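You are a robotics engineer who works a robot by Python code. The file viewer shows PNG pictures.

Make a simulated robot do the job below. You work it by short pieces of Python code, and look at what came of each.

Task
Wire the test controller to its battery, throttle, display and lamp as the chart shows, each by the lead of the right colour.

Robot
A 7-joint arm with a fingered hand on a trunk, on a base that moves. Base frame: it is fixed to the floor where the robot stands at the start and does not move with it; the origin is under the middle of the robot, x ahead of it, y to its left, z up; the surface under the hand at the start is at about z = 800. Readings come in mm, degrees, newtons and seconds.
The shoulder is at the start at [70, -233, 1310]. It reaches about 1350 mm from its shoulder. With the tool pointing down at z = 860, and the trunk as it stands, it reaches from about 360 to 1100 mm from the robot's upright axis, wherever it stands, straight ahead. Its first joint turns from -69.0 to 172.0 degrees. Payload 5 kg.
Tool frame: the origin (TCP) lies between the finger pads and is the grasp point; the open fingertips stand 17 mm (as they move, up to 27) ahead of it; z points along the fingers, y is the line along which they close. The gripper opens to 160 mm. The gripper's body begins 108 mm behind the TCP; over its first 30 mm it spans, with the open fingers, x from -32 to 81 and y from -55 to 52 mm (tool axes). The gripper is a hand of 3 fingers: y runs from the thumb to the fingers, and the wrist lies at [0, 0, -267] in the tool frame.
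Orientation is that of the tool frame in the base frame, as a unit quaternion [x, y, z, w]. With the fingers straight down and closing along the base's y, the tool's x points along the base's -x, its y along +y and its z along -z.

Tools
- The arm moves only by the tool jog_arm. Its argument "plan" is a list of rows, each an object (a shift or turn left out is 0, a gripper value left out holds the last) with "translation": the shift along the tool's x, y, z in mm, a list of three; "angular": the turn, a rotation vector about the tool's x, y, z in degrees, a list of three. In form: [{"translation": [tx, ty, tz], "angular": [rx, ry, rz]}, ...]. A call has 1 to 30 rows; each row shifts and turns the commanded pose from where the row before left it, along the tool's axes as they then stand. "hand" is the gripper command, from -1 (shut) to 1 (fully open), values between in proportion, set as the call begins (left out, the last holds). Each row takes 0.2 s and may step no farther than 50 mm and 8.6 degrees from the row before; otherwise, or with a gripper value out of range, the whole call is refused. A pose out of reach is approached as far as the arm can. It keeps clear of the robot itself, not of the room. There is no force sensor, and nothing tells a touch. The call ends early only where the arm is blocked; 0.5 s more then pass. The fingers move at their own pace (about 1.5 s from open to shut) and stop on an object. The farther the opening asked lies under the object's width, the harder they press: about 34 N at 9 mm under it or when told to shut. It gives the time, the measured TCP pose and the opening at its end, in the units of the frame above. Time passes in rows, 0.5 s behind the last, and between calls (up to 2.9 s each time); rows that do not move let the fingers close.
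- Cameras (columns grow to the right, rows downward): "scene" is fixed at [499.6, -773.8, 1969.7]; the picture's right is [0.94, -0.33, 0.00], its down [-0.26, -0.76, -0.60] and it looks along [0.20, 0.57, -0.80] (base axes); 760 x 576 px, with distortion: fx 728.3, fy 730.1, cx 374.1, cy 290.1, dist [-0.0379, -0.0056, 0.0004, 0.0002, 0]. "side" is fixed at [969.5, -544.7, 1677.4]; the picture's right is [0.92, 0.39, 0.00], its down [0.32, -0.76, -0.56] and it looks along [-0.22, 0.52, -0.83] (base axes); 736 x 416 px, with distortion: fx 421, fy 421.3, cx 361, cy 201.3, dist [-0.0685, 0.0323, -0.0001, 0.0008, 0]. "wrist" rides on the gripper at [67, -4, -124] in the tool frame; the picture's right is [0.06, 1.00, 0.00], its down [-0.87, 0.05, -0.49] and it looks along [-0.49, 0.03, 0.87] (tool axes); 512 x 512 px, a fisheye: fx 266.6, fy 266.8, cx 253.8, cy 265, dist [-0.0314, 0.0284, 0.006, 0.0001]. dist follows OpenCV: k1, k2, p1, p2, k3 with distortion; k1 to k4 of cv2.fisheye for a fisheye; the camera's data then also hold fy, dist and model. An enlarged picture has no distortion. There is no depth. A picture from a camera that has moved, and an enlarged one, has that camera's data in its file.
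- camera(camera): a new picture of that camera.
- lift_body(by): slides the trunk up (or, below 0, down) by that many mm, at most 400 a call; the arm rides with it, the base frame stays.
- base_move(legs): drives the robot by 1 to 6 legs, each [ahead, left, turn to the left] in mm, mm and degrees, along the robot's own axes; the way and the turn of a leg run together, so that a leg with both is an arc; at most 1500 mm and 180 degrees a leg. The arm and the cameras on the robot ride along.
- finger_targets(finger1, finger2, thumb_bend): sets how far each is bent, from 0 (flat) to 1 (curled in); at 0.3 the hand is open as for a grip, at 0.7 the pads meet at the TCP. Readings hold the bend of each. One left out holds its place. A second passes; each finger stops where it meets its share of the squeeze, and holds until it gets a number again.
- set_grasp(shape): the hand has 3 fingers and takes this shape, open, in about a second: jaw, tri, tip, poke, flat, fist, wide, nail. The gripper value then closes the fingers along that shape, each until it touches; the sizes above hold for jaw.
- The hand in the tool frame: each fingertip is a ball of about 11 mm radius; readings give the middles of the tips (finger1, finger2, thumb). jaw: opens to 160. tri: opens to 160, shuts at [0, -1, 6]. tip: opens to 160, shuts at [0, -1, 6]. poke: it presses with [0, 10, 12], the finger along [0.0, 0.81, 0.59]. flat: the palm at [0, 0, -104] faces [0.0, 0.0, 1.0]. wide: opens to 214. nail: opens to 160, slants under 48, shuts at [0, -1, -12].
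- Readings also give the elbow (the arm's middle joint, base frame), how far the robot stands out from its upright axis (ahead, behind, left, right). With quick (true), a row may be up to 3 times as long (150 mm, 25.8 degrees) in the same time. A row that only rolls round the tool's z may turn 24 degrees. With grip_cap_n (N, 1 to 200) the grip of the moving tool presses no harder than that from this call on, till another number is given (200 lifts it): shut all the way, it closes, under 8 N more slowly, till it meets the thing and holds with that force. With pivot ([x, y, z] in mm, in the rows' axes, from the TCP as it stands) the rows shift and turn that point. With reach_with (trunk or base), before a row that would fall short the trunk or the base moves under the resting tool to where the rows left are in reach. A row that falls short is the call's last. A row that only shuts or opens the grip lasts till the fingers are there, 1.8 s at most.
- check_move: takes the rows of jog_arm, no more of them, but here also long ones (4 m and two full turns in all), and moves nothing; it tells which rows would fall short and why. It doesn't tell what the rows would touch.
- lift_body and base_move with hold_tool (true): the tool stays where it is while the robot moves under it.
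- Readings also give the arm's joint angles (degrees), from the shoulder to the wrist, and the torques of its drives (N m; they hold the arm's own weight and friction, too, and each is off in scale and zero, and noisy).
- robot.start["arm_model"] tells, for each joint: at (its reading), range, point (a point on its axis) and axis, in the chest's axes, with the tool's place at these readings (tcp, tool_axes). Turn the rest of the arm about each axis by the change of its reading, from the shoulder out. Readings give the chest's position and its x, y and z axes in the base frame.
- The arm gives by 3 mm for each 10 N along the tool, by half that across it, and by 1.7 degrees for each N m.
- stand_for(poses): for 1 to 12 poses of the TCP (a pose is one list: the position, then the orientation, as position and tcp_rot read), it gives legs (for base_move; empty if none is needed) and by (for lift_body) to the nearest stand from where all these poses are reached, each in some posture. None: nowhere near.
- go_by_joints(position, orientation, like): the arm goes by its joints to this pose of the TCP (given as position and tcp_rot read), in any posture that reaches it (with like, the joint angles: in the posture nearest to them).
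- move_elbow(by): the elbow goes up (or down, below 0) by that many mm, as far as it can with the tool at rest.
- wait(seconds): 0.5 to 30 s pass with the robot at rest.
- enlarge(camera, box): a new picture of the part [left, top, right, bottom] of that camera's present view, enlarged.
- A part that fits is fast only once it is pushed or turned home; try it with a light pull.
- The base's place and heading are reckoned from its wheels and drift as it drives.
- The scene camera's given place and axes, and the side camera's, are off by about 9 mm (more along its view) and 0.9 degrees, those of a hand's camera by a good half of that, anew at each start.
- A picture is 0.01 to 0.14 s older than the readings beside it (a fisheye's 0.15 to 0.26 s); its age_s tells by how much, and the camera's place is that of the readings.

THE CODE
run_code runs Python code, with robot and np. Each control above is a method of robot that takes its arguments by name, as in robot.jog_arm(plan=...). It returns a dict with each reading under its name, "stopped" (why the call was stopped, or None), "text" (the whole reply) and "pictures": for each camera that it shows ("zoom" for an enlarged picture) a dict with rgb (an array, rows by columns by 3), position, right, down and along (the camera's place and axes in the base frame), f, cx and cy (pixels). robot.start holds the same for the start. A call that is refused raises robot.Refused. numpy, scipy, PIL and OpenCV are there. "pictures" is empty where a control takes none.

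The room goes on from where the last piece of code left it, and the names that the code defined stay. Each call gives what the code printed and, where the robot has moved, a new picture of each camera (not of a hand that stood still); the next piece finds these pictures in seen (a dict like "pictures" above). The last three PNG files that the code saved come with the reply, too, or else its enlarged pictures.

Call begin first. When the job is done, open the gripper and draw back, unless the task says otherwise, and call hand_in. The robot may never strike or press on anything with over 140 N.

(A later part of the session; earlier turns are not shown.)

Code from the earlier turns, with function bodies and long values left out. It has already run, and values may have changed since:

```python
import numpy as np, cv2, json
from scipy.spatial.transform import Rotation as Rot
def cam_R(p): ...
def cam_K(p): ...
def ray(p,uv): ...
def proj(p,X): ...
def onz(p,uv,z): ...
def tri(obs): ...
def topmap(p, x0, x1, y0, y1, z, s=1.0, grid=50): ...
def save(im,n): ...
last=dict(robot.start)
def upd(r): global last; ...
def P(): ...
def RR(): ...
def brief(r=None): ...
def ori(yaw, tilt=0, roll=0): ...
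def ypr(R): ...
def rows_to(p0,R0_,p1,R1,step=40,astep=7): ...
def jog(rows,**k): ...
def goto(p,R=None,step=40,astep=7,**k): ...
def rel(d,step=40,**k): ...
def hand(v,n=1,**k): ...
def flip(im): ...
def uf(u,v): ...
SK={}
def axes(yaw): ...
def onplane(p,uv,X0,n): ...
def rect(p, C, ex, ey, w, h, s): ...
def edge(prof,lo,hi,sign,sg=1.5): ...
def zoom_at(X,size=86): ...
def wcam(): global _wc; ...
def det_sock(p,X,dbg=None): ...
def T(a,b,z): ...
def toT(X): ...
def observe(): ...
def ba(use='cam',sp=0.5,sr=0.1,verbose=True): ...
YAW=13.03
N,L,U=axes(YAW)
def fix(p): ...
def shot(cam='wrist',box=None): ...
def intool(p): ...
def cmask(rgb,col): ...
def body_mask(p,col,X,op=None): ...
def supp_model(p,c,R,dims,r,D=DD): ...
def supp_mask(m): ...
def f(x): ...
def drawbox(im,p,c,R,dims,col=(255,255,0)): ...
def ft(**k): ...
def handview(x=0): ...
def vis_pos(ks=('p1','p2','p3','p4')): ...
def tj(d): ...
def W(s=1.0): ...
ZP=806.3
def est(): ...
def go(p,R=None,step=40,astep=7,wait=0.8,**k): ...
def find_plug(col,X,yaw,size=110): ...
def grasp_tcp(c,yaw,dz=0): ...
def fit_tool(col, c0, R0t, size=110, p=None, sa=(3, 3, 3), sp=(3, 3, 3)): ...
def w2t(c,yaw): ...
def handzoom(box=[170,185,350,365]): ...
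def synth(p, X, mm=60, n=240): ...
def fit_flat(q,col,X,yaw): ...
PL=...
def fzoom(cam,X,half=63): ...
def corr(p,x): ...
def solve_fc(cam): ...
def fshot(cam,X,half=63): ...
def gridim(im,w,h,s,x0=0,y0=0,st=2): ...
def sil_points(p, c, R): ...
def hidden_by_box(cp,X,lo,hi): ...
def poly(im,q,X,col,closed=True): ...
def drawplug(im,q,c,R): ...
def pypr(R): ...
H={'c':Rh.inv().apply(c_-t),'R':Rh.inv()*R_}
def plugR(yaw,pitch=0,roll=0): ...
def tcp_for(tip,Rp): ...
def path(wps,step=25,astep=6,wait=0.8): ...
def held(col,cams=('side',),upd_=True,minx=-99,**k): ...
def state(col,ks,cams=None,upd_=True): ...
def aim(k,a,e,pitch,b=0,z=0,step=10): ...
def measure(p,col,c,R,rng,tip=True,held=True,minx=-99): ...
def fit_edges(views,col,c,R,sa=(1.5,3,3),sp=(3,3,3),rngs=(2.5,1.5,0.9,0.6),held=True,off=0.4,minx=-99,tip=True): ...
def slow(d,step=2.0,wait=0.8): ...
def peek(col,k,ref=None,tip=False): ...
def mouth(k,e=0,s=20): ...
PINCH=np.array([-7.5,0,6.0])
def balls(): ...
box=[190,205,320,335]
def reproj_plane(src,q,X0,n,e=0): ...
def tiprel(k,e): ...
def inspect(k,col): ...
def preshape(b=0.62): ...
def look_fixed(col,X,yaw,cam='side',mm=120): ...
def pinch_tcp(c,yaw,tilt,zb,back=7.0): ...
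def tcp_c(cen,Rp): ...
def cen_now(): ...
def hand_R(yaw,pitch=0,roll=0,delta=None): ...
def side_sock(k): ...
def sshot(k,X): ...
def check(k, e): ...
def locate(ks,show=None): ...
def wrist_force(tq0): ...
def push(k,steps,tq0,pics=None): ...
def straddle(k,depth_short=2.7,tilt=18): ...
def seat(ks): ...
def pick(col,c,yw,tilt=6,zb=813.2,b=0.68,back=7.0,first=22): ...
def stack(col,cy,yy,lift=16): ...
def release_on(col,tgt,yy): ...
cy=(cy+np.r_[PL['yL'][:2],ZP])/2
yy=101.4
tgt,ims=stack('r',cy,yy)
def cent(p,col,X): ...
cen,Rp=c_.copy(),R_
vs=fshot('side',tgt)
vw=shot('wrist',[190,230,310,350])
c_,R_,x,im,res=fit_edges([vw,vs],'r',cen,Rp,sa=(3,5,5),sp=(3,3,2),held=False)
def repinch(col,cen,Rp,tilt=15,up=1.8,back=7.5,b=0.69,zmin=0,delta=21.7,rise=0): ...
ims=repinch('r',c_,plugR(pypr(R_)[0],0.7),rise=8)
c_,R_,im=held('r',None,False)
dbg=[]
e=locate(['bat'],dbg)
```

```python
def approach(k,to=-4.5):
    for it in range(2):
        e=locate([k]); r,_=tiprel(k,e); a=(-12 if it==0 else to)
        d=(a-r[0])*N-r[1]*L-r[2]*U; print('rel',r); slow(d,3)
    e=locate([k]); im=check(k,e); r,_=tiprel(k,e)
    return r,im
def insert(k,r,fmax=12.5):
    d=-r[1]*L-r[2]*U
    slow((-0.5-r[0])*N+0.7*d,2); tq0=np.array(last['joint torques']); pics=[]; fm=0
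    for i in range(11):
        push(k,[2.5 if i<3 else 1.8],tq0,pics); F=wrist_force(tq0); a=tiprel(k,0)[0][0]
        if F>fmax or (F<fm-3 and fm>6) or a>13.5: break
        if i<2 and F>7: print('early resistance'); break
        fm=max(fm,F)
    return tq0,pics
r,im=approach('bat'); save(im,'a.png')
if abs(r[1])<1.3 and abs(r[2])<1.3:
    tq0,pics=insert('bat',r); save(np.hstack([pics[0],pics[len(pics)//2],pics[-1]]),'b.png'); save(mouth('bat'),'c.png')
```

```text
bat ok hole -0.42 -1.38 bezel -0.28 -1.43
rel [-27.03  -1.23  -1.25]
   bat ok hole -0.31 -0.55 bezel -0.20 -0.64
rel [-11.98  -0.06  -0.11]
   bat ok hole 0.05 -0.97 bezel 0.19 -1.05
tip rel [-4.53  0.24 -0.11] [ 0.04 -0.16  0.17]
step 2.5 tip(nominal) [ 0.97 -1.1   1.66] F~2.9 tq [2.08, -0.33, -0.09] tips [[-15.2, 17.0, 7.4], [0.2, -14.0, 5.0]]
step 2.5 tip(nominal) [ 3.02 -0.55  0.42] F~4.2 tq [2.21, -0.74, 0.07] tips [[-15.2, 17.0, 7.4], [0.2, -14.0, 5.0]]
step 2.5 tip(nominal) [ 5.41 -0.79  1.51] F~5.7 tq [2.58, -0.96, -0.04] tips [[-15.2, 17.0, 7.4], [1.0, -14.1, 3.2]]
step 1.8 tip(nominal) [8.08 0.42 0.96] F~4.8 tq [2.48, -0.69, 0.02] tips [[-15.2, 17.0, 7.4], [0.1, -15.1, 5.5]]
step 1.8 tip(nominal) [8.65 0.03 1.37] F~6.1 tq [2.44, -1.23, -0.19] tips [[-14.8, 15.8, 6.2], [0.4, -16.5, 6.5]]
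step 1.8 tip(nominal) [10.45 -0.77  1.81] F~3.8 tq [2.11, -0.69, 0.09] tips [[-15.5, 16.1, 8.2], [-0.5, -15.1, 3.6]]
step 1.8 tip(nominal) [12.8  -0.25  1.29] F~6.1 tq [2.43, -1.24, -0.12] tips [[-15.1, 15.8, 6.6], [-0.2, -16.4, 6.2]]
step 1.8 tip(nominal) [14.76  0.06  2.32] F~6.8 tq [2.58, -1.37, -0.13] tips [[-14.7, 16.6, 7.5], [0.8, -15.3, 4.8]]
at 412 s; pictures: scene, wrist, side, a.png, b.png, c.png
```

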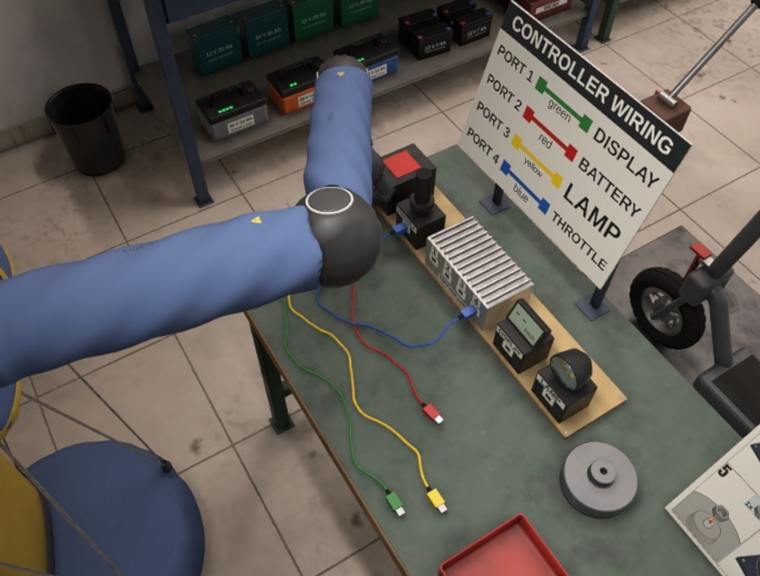

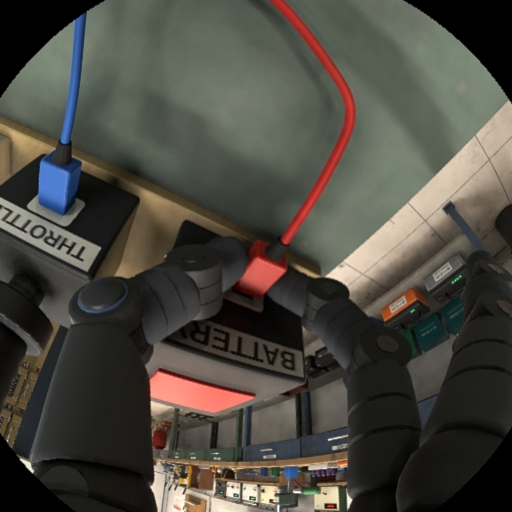

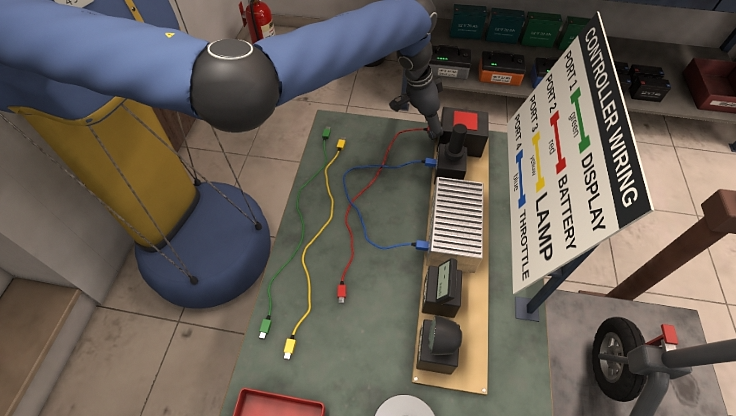

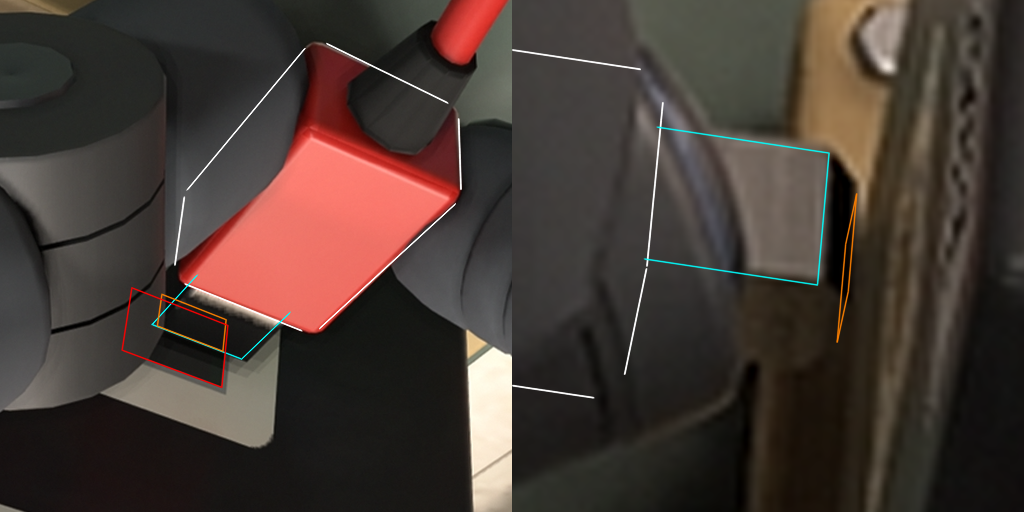

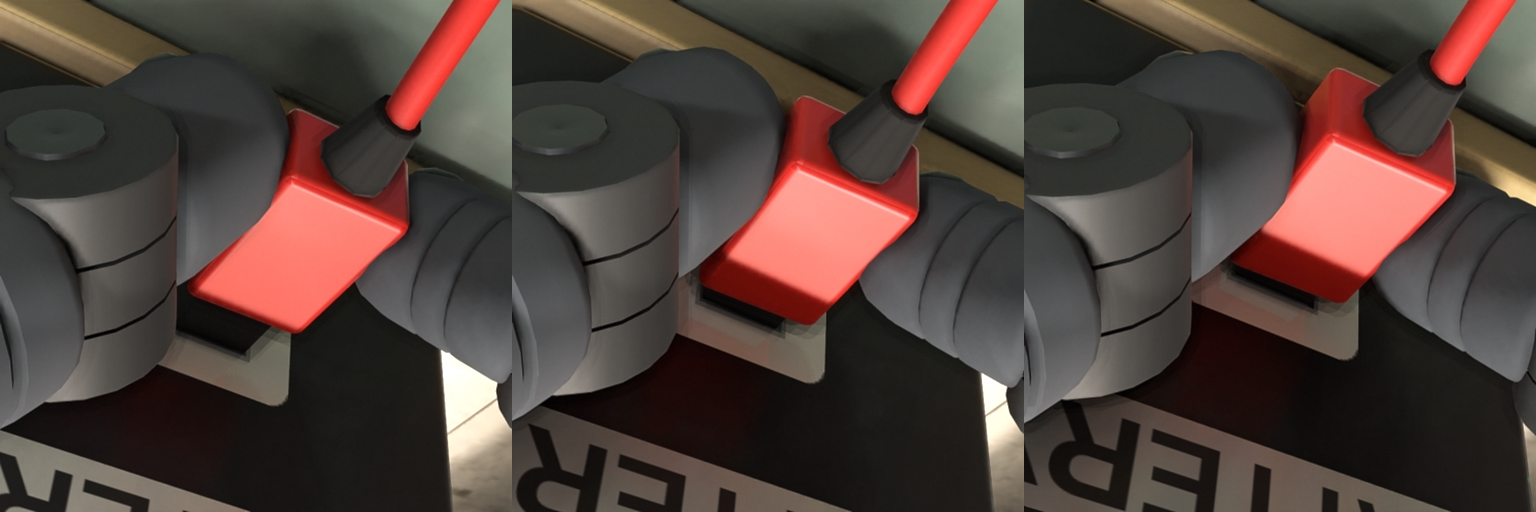

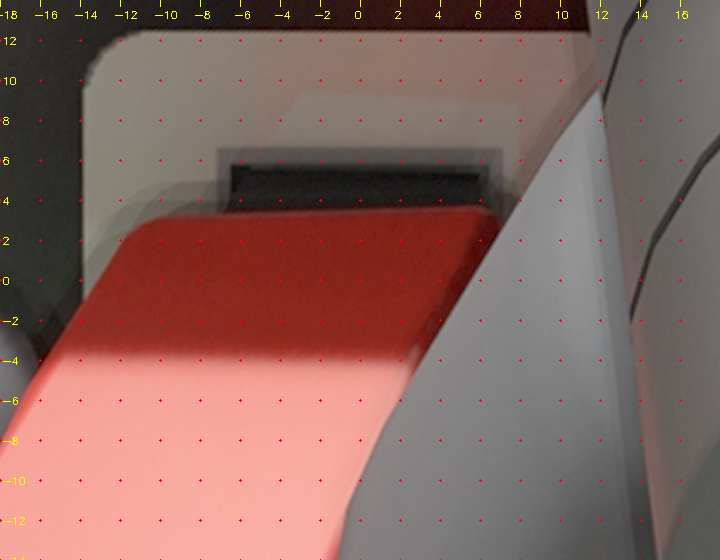

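```python
slow(-2*N,2,0.5)
ft(finger2=0.64,thumb_bend=0.645); W(0.5); brief()
def gap(k,col):
    z=zoom_at(SK[k]-12*N,110); e=np.zeros(3)
    s=10; im=rect(z,SK[k],-L,U,36,30,s); g=im.astype(np.float32).mean(2); m=cmask(im,col).astype(np.float32)
    T2,_=edge(g[:,int(8*s):int(14*s)].mean(1),(15-13.2)*s,(15-9)*s,1); pe,_=edge(m[:,int(10*s):int(15*s)].mean(1),T2+3*s,T2+20*s,1)
    d=ray(z,proj(z,SK[k])); el=np.arctan2(-d[2],d@N); zz=11.07-(pe-T2)/s; z0=5-1.5*np.tan(el)+1.5/np.cos(el)
    return (z0-zz)/np.tan(el)
gp=gap('bat','r'); print('gap',gp)
ims=straddle('bat',gp-1); ims.append(cv2.resize(mouth('bat'),(658,512))); save(np.hstack(ims),'a.png'); print('gap',gap('bat','r'))
```

```text
t 414.7 pos [826.1, 253.4, 857.2] ypr [40.82 15.7  -1.31] w 145.2 bend [0.01, 0.65, 0.6] tips [[15.1, 125.7, -16.5], [-14.8, 19.6, 6.4], [0.1, -32.5, 4.9]] stop None
gap 3.912794642814901
   bat BAD hole 0.05 -1.15 bezel -0.50 -1.22
t 423.3 pos [801.8, 249.7, 852.7] ypr [42.88 16.96 -7.32] w 127.8 bend [0.01, 0.69, 0.68] tips [[15.1, 125.7, -16.5], [-14.6, 12.2, 5.7], [-0.3, -15.5, 3.9]] stop None
balls [[-44.17  13.07   0.69]
 [-43.79 -18.14   1.61]]
gap 3.8506125958941886
at 423 s; pictures: scene, wrist, side, a.png
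```

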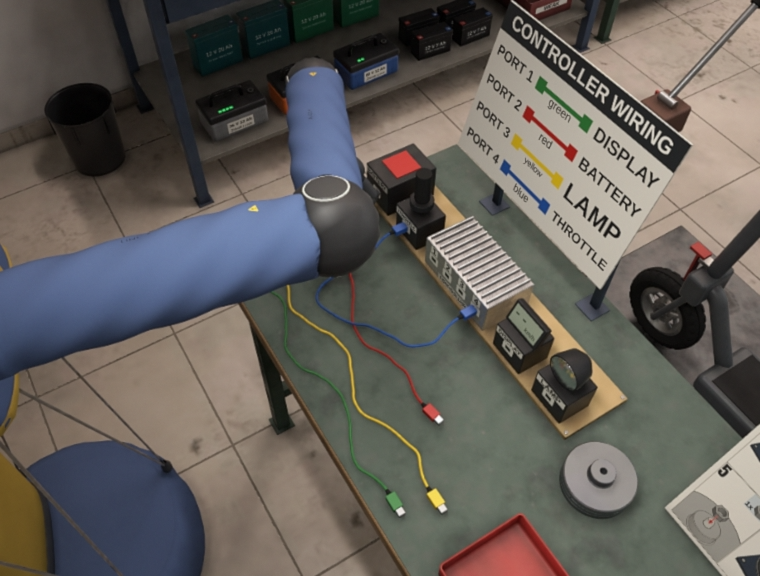

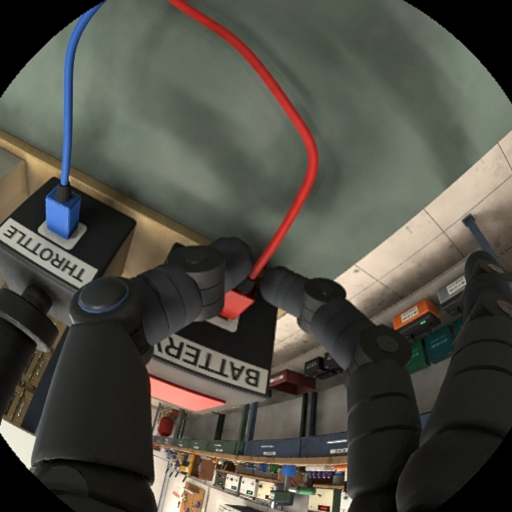

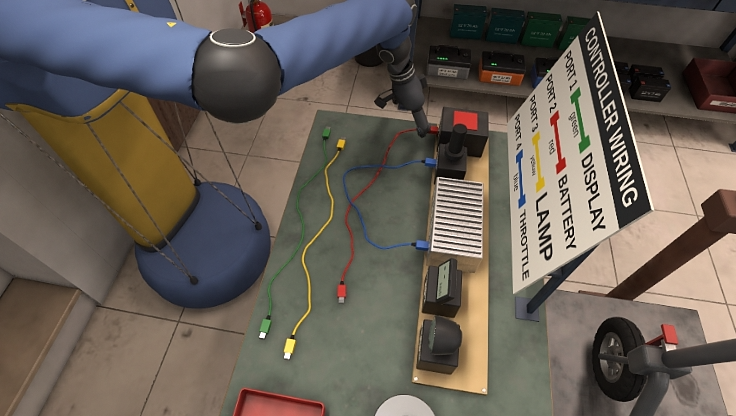

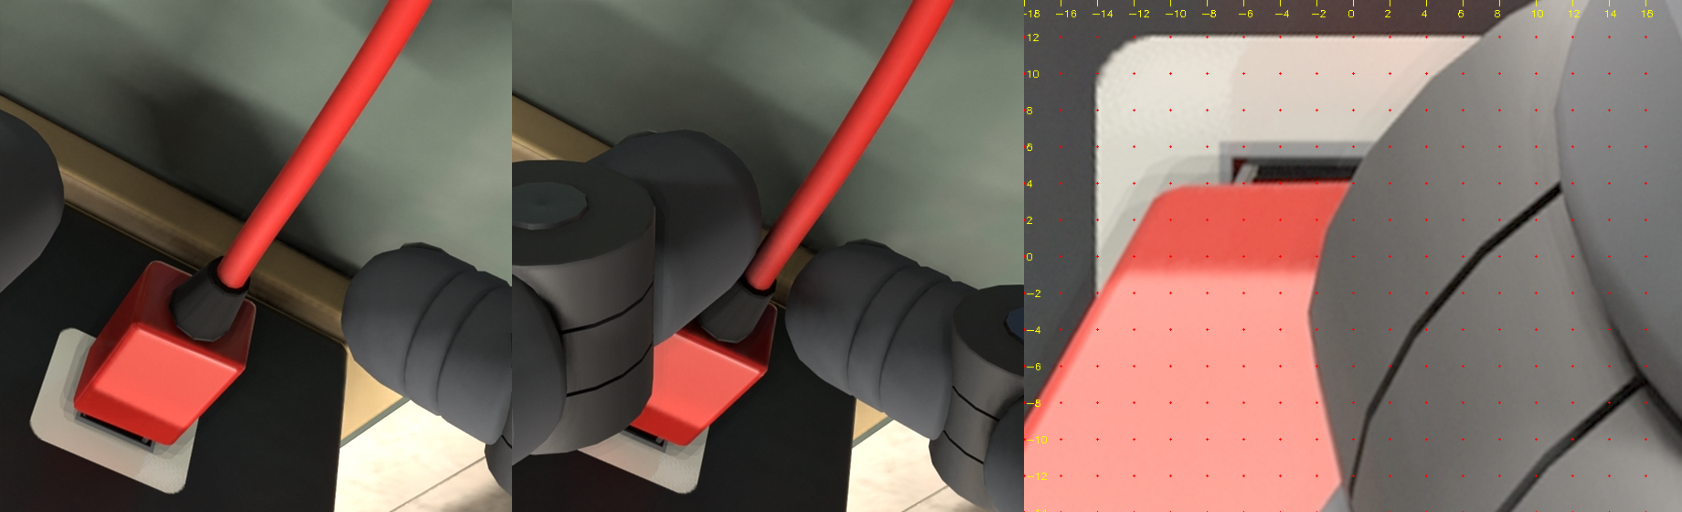

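```python
def home(k,col,n=10):
    ft(finger2=0.703,thumb_bend=0.705); W(0.5); print(toT(balls()[1:])-toT(SK[k])); tq0=np.array(last['joint torques']); pics=[]
    for i in range(n):
        f0=wrist_force(tq0); push(k,[2],tq0,pics); g=gap(k,col); F=wrist_force(tq0); print('   gap %.1f'%g)
        if g<1.9 or F>24 or (F<f0-4 and i>3): break
    return tq0,pics
slow(0.8*L,2,0.5)
tq0,pics=home('bat','r'); save(np.hstack(pics[-3:]),'b.png'); save(mouth('bat'),'a.png')
```

```text
[[-43.02  11.93   0.14]
 [-44.82 -13.66  -0.19]]
step 2.0 tip(nominal) [ 5.27  0.38 -0.44] F~1.3 tq [1.02, -0.55, 0.35] tips [[-15.0, 9.5, 7.2], [0.1, -13.3, 3.0]]
   gap 5.4
step 2.0 tip(nominal) [ 8.29  0.33 -0.8 ] F~0.9 tq [1.23, -0.6, -0.13] tips [[-14.6, 11.0, 4.7], [0.0, -13.1, 5.0]]
   gap 5.2
step 2.0 tip(nominal) [ 9.15 -0.3  -0.18] F~3.5 tq [2.1, -0.91, 0.22] tips [[-15.2, 12.2, 7.6], [-0.6, -10.6, 5.6]]
   gap 5.1
step 2.0 tip(nominal) [ 9.46  0.74 -0.62] F~5.5 tq [2.14, -1.62, -0.12] tips [[-14.4, 11.9, 8.0], [0.1, -13.5, 5.0]]
   gap 4.7
step 2.0 tip(nominal) [13.35  1.91  0.14] F~3.5 tq [1.72, -1.23, -0.03] tips [[-14.5, 11.1, 6.7], [0.4, -12.2, 4.2]]
   gap 0.9
at 434 s; pictures: scene, wrist, side, b.png, a.png
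```

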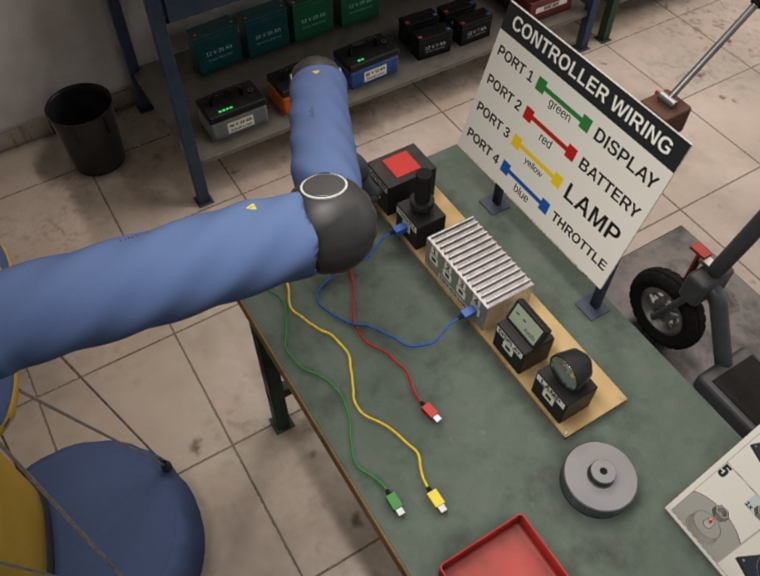

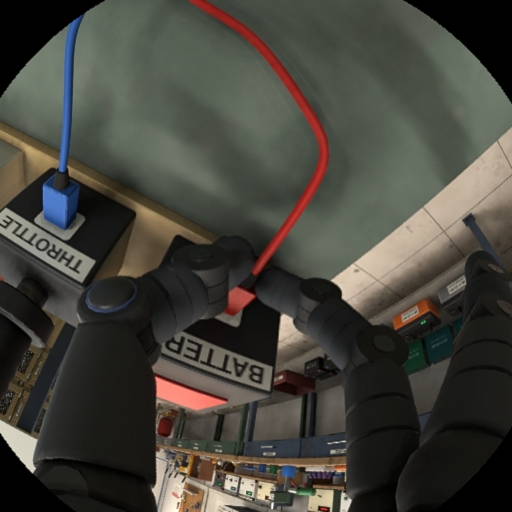

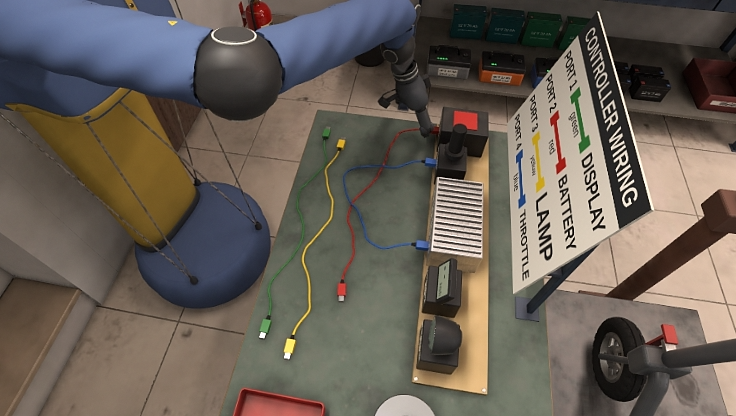

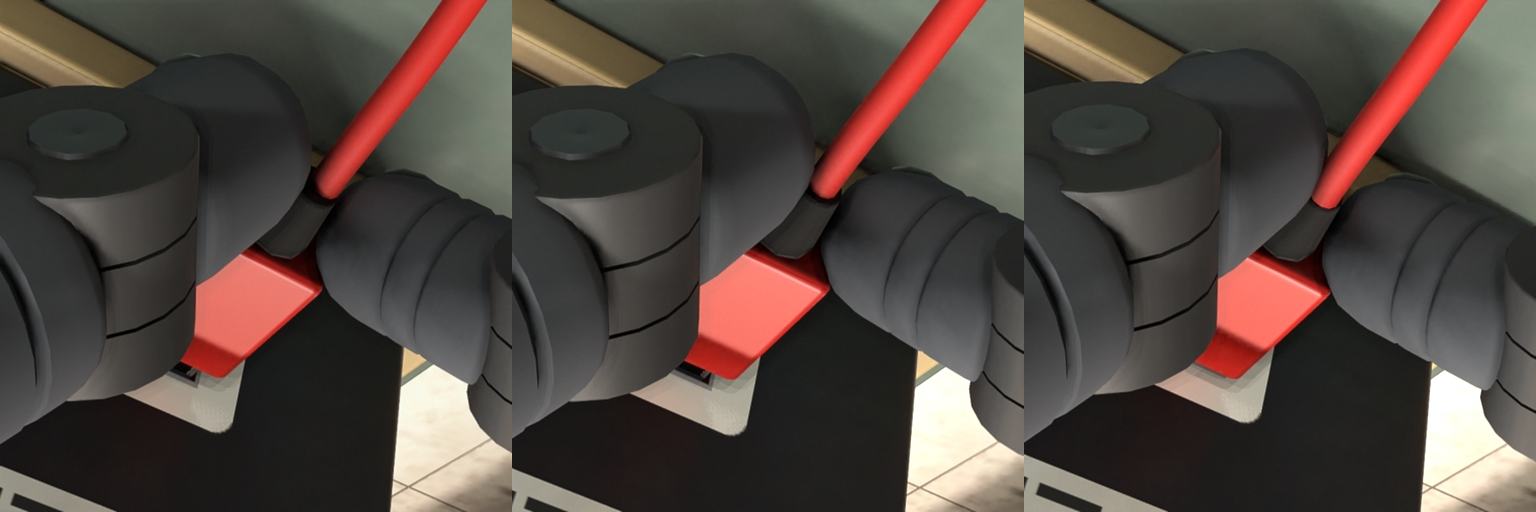

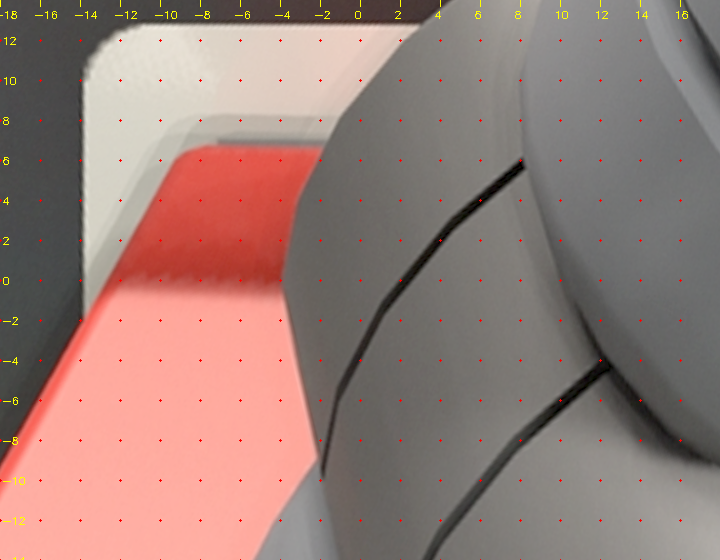

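```python
def finish(k,col,tq0):
    push(k,[1.5],tq0); print('gap',gap(k,col)); slow(-3*N,2,0.5)
    ft(finger2=0.66,thumb_bend=0.665); brief()
    slow(-6*N+22*U,4,0.5); slow(-40*N+30*U,12)
    return np.hstack(seat([k]))
im=finish('bat','r',tq0); save(im,'a.png')
preshape(0.62)
c=np.r_[PL['gL'][:2],ZP]; yw=101.8
p,R=pinch_tcp(c,yw,6,865)
path([(T(-200,270,915),hand_R(70,8)),(p,R)],step=25,astep=7)
c,yw,im=find_plug('g',c,yw); save(im,'b.png')
uv=proj(wcam(),cy); print(uv)
```

```text
step 1.5 tip(nominal) [16.21  0.09  0.29] F~3.6 tq [1.8, -1.22, -0.08] tips [[-15.2, 14.2, 7.8], [-0.2, -11.5, 3.1]]
gap 0.7234625173256984
t 437.9 pos [807.6, 252.4, 851.9] ypr [42.88 16.96 -7.32] w 132.9 bend [0.01, 0.66, 0.66] tips [[15.1, 125.7, -16.5], [-14.6, 19.0, 6.3], [-0.5, -20.4, 4.8]] stop None
plug g [555.77 176.1  806.3 ] T [-308.39  263.36  806.3 ] yaw 101.7 res 0.48
[201.   158.75]
at 447 s; pictures: scene, wrist, side, a.png, b.png
```

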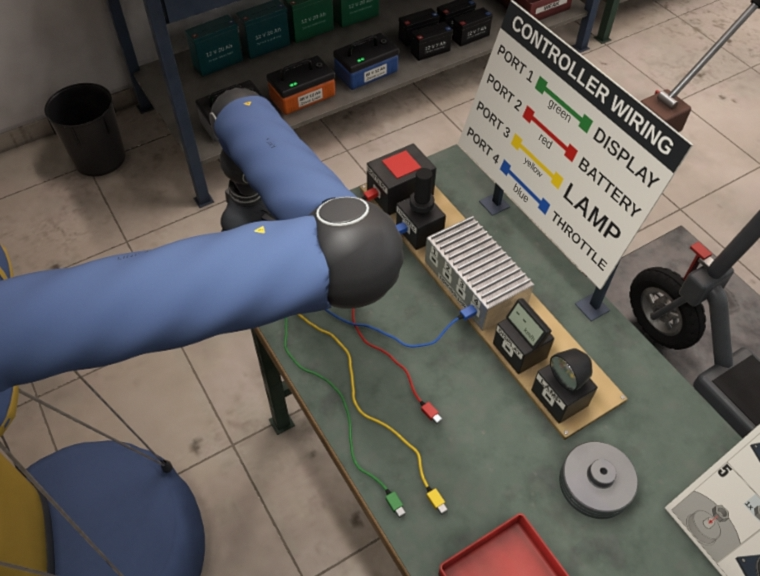

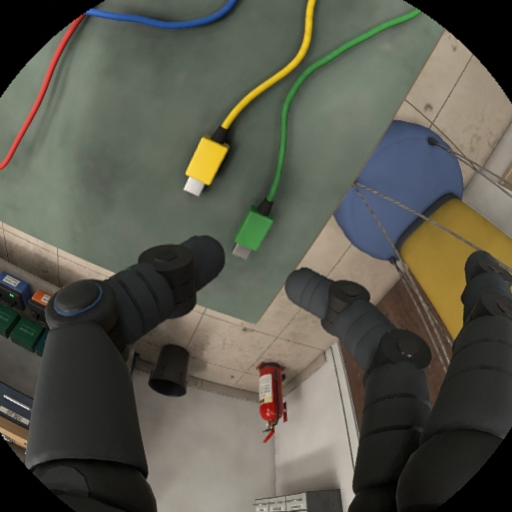

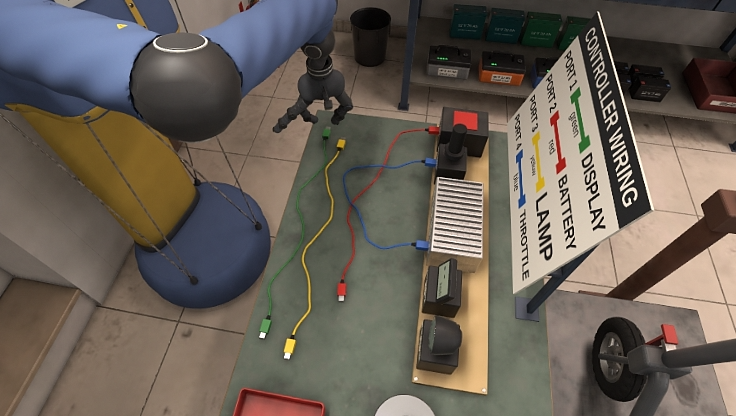

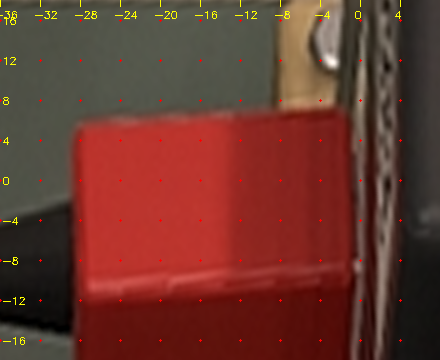

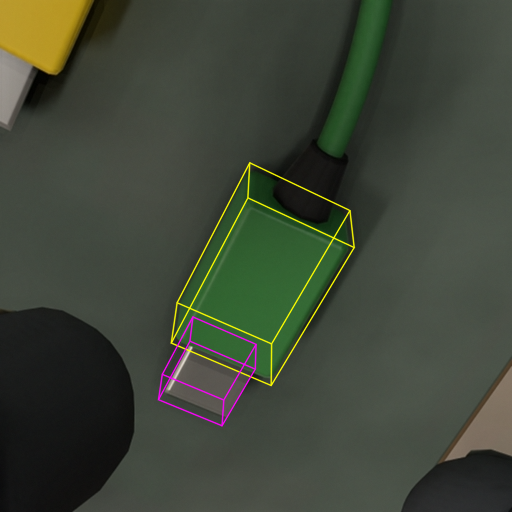

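```python
cy,yy,im2=find_plug('y',cy,yy,120); save(im2,'b.png')
ft(finger2=0.63,thumb_bend=0.635)
ims=pick('g',c,yw,b=0.683,first=18)
slow(12*U,3); brief(); ims.append(shot('wrist',box)['rgb']); save(np.hstack(ims),'a.png')
c_,R_,im=held('g',('side',),True); save(im,'c.png')
```

```text
plug y [610.5  154.84 806.3 ] T [-259.86  230.3   806.3 ] yaw 99.5 res 0.91
plug g [555.39 176.1  806.3 ] T [-308.75  263.44  806.3 ] yaw 101.9 res 0.95
plug g [556.12 175.63 806.3 ] T [-308.15  262.82  806.3 ] yaw 101.8 res 0.36
balls z [831.43 815.05 814.5 ] tq [54.94, -5.45, 13.85, -1.57, 0.91, 0.34, 0.11]
balls z [830.27 813.97 815.29]
plug g [556.91 175.39 806.3 ] T [-307.43  262.4   806.3 ] yaw 101.8 res 0.37
t 457.7 pos [564.5, 161.7, 819.4] ypr [124.58   6.13  -1.31] w 132.2 bend [0.01, 0.69, 0.67] tips [[15.1, 125.7, -16.5], [-14.9, 11.9, 5.3], [0.1, -18.5, 6.2]] stop None
balls z [831.69 815.79 813.97] tq [52.04, -5.63, 11.17, -2.79, 0.83, 0.33, -0.21]
t 459.8 pos [562.7, 161.4, 829.6] ypr [124.57   6.28  -1.11] w 128.4 bend [0.01, 0.67, 0.67] tips [[15.1, 125.7, -16.5], [-14.7, 17.4, 5.5], [0.1, -16.4, 5.0]] stop None
wrist: tipT [-303.88  288.68  817.47] ypr [85.73  2.87  1.35] change [-1.31  1.26 -0.27  1.06 -2.92 -2.98] res 0.65
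multi: tipT [-303.96  288.9   817.12] ypr [85.24  2.78  1.7 ] offs [-0.02  0.17  0.17] res 0.50
in tool [-13.    -3.42  15.48]
at 460 s; pictures: scene, wrist, side, b.png, a.png, c.png
```

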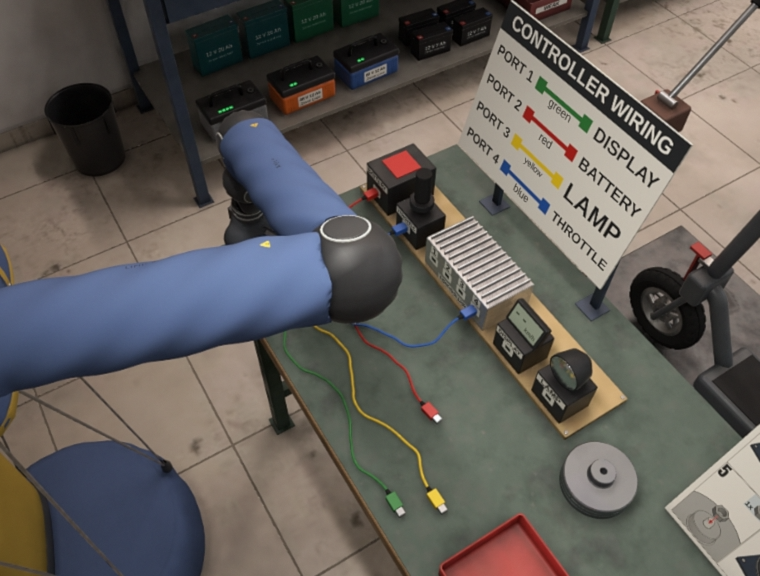

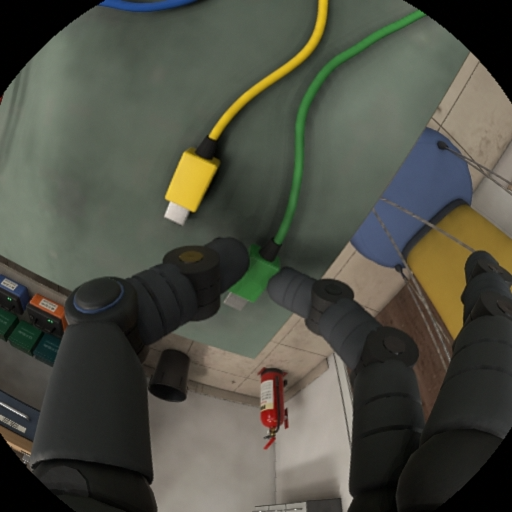

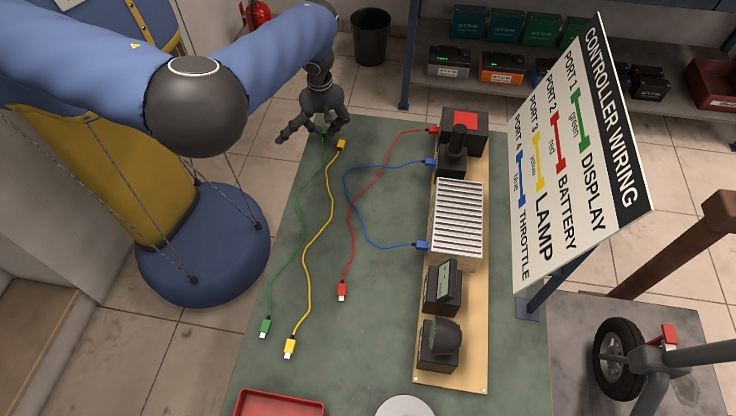

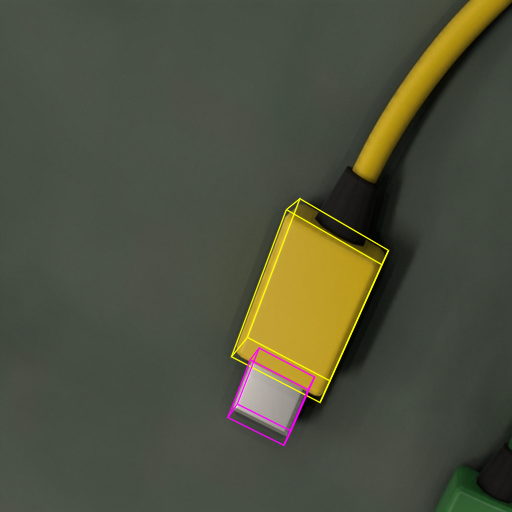

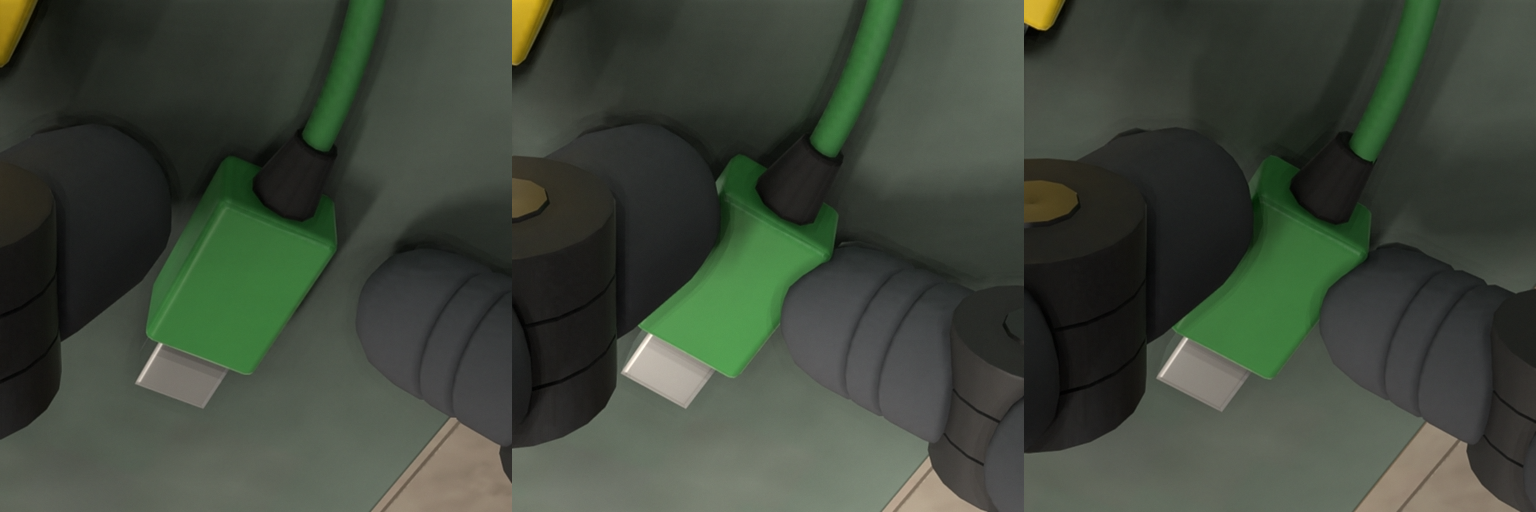

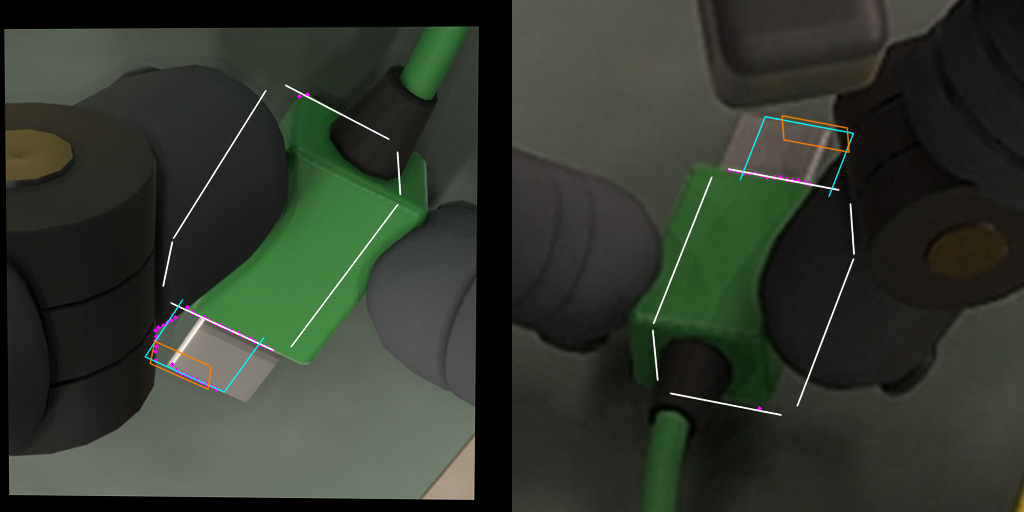

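```python
def refit(col,cams=(),shifts=(-3,0,3),fw=(0,),sp=(2,2,1.0),side=None):
    t,Rh=est(); cw=t+Rh.apply(H['c']); Rw=Rh*H['R']; vw=zoom_at(cw+Rw.apply([6,0,0]),115); best=None
    for dx in fw:
      for dy in shifts:
        try: c_,R_,x,im,res=fit_edges([vw],col,cw+Rw.apply([dx,dy,0]),Rw,sp=sp)
        except Exception as ex_: continue
        M,sc=measure(vw,col,c_,R_,0.5,tip=False); n=len(M)
        if best is None or n-20*res>best[0]: best=(n-20*res,c_,R_,im,res,n)
    _,c_,R_,im,res,n=best
    if cams: c_,R_,x,im,res=fit_edges([vw]+[fshot(c,cw) for c in cams],col,c_,R_,sp=(1.5,1.5,1.5),rngs=(2,1.5,0.9,0.6))
    H.update(c=Rh.inv().apply(c_-t),R=Rh.inv()*R_); print('held: cen',toT(c_),'ypr',pypr(R_),'in tool',H['c'],'n',n,'res %.2f'%res)
    return c_,R_,im
H['c']=np.array([-13.5,-1.0,13.8])
c_,R_,im=refit('g',('side',)); save(im,'c.png')
def stack(col,cy,yy,lift=10,fw=-1.0):
    f=axes(yy)[0]; tgt=cy+fw*f+[0,0,13]
    slow(lift*U,5,0.5)
    p,R=tcp_c(tgt+[0,0,10],plugR(yy)); go(p,R,step=7,astep=4)
    c_,R_,im=refit(col,(),(0,),(0,4,8),sp=(2,1.5,0.5)); ims=[im]
    p,R=tcp_c(tgt+[0,0,4],plugR(yy)); go(p,R,step=4)
    ims.append(shot('wrist',box)['rgb'])
    d=tgt-cen_now(); d[:2]*=0.6; slow(d,1.5); print('at',cen_now()-tgt,last['joint torques']); ims.append(shot('wrist',box)['rgb'])
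    return tgt,ims
```

```text
held: cen [-309.21  261.95  817.68] ypr [97.44  1.67  1.44] in tool [-13.34  -0.18  13.63] n 46 res 0.17
at 460 s; pictures: c.png
```

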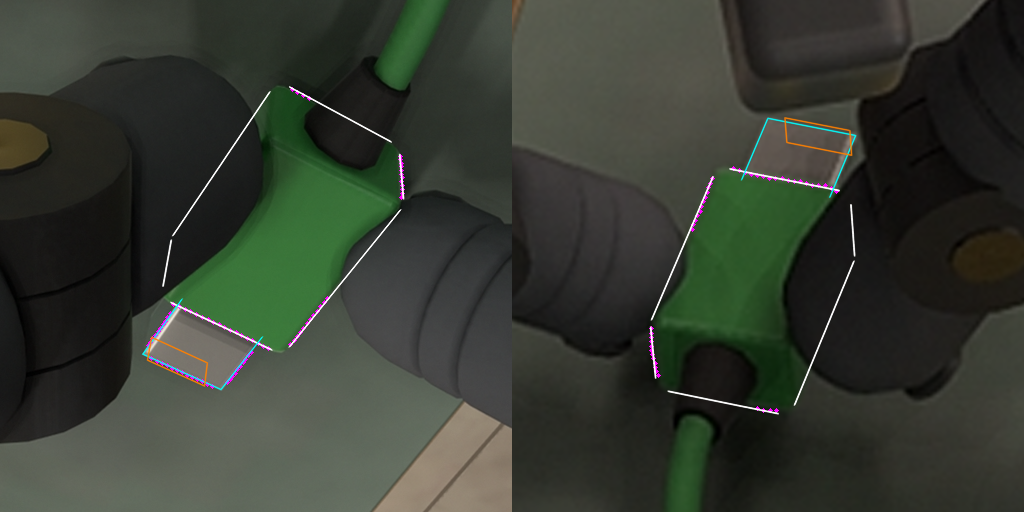

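```python
cy2,yy2,im2=find_plug('y',cy,yy,130); cy=(cy+cy2)/2; yy=(yy+yy2)/2
tgt,ims=stack('g',cy,yy); ims.append(synth(fshot('side',tgt),tgt,70,512)['rgb']); save(np.vstack([np.hstack(ims[:2]),np.hstack(ims[2:])]),'a.png')
```

```text
plug y [611.1  154.12 806.3 ] T [-259.44  229.47  806.3 ] yaw 99.5 res 0.59
held: cen [-261.88  228.34  830.06] ypr [99.   -0.56 -4.85] in tool [-13.38   0.34  13.66] n 44 res 0.17
at [ 1.87 -0.51  0.76] [59.17, -4.54, 14.23, -2.07, 0.86, 0.1, -0.02]
at 468 s; pictures: scene, wrist, side, a.png
```

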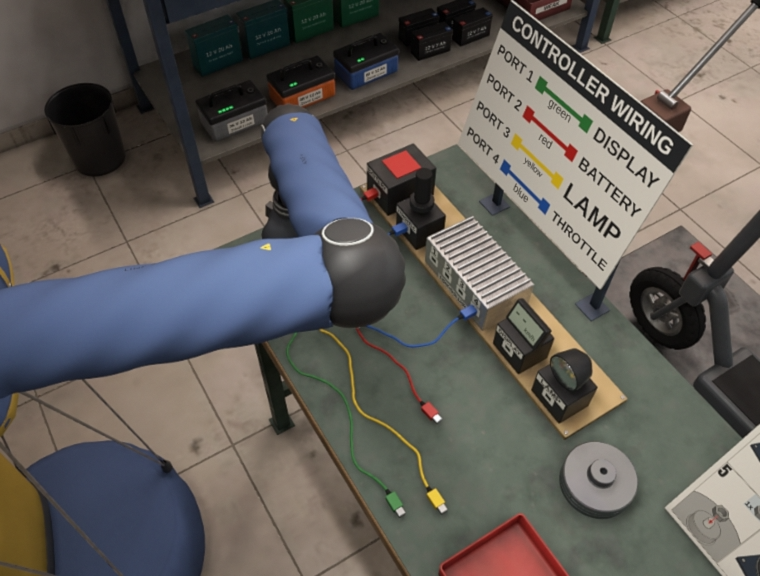

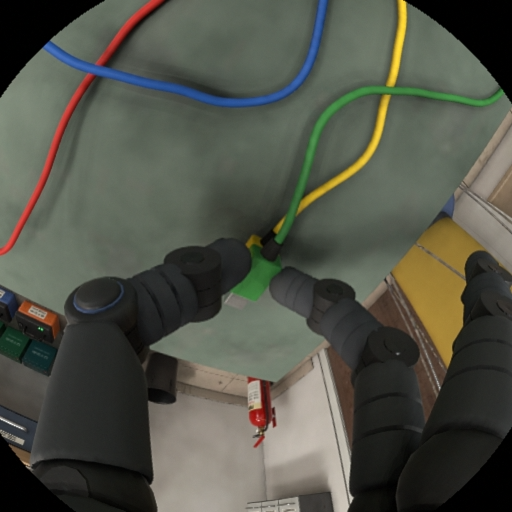

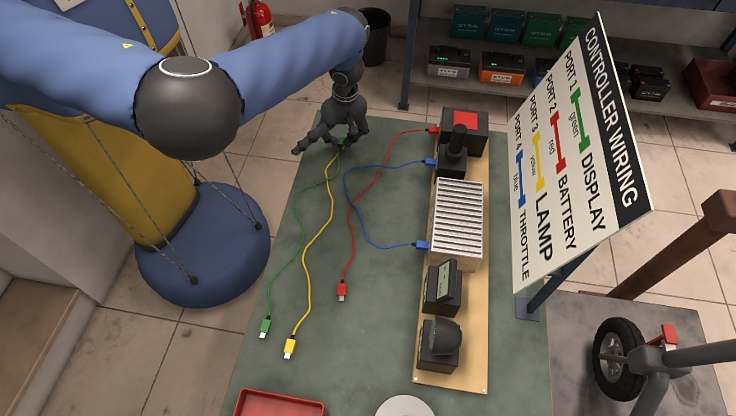

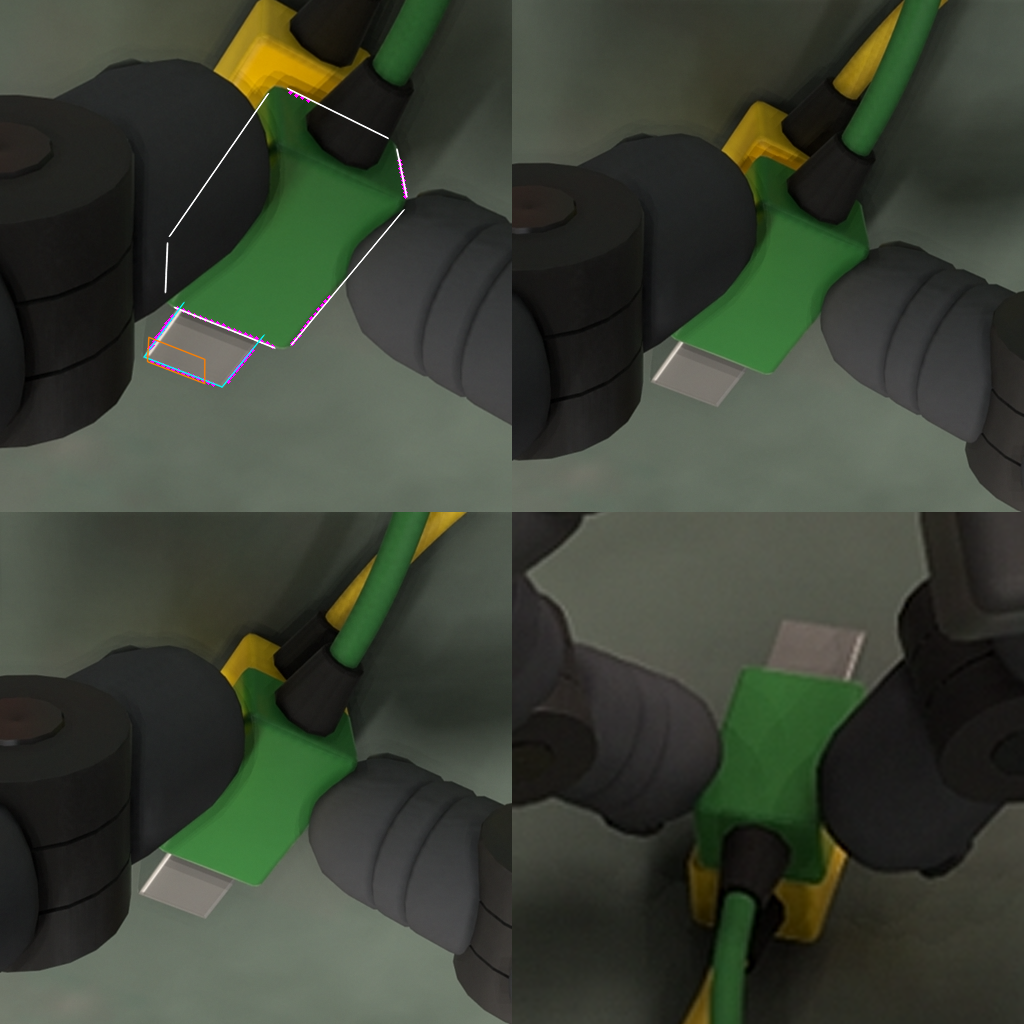

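```python
slow(-0.9*U)
c_,R_,im=release_on('g',tgt,yy); save(np.hstack([im,synth(fshot('side',tgt),tgt,70,512)['rgb']]),'a.png')
```

```text
t 470.3 pos [623.1, 141.6, 830.9] ypr [126.77   6.61   2.68] w 131.5 bend [0.01, 0.64, 0.67] tips [[15.1, 125.7, -16.5], [-15.1, 23.1, 5.7], [-0.2, -18.1, 5.1]] stop None
[-1.19  0.76  0.04] [101.04   0.07   0.01] 0.7154924619850953
at 470 s; pictures: scene, wrist, side, a.png
```

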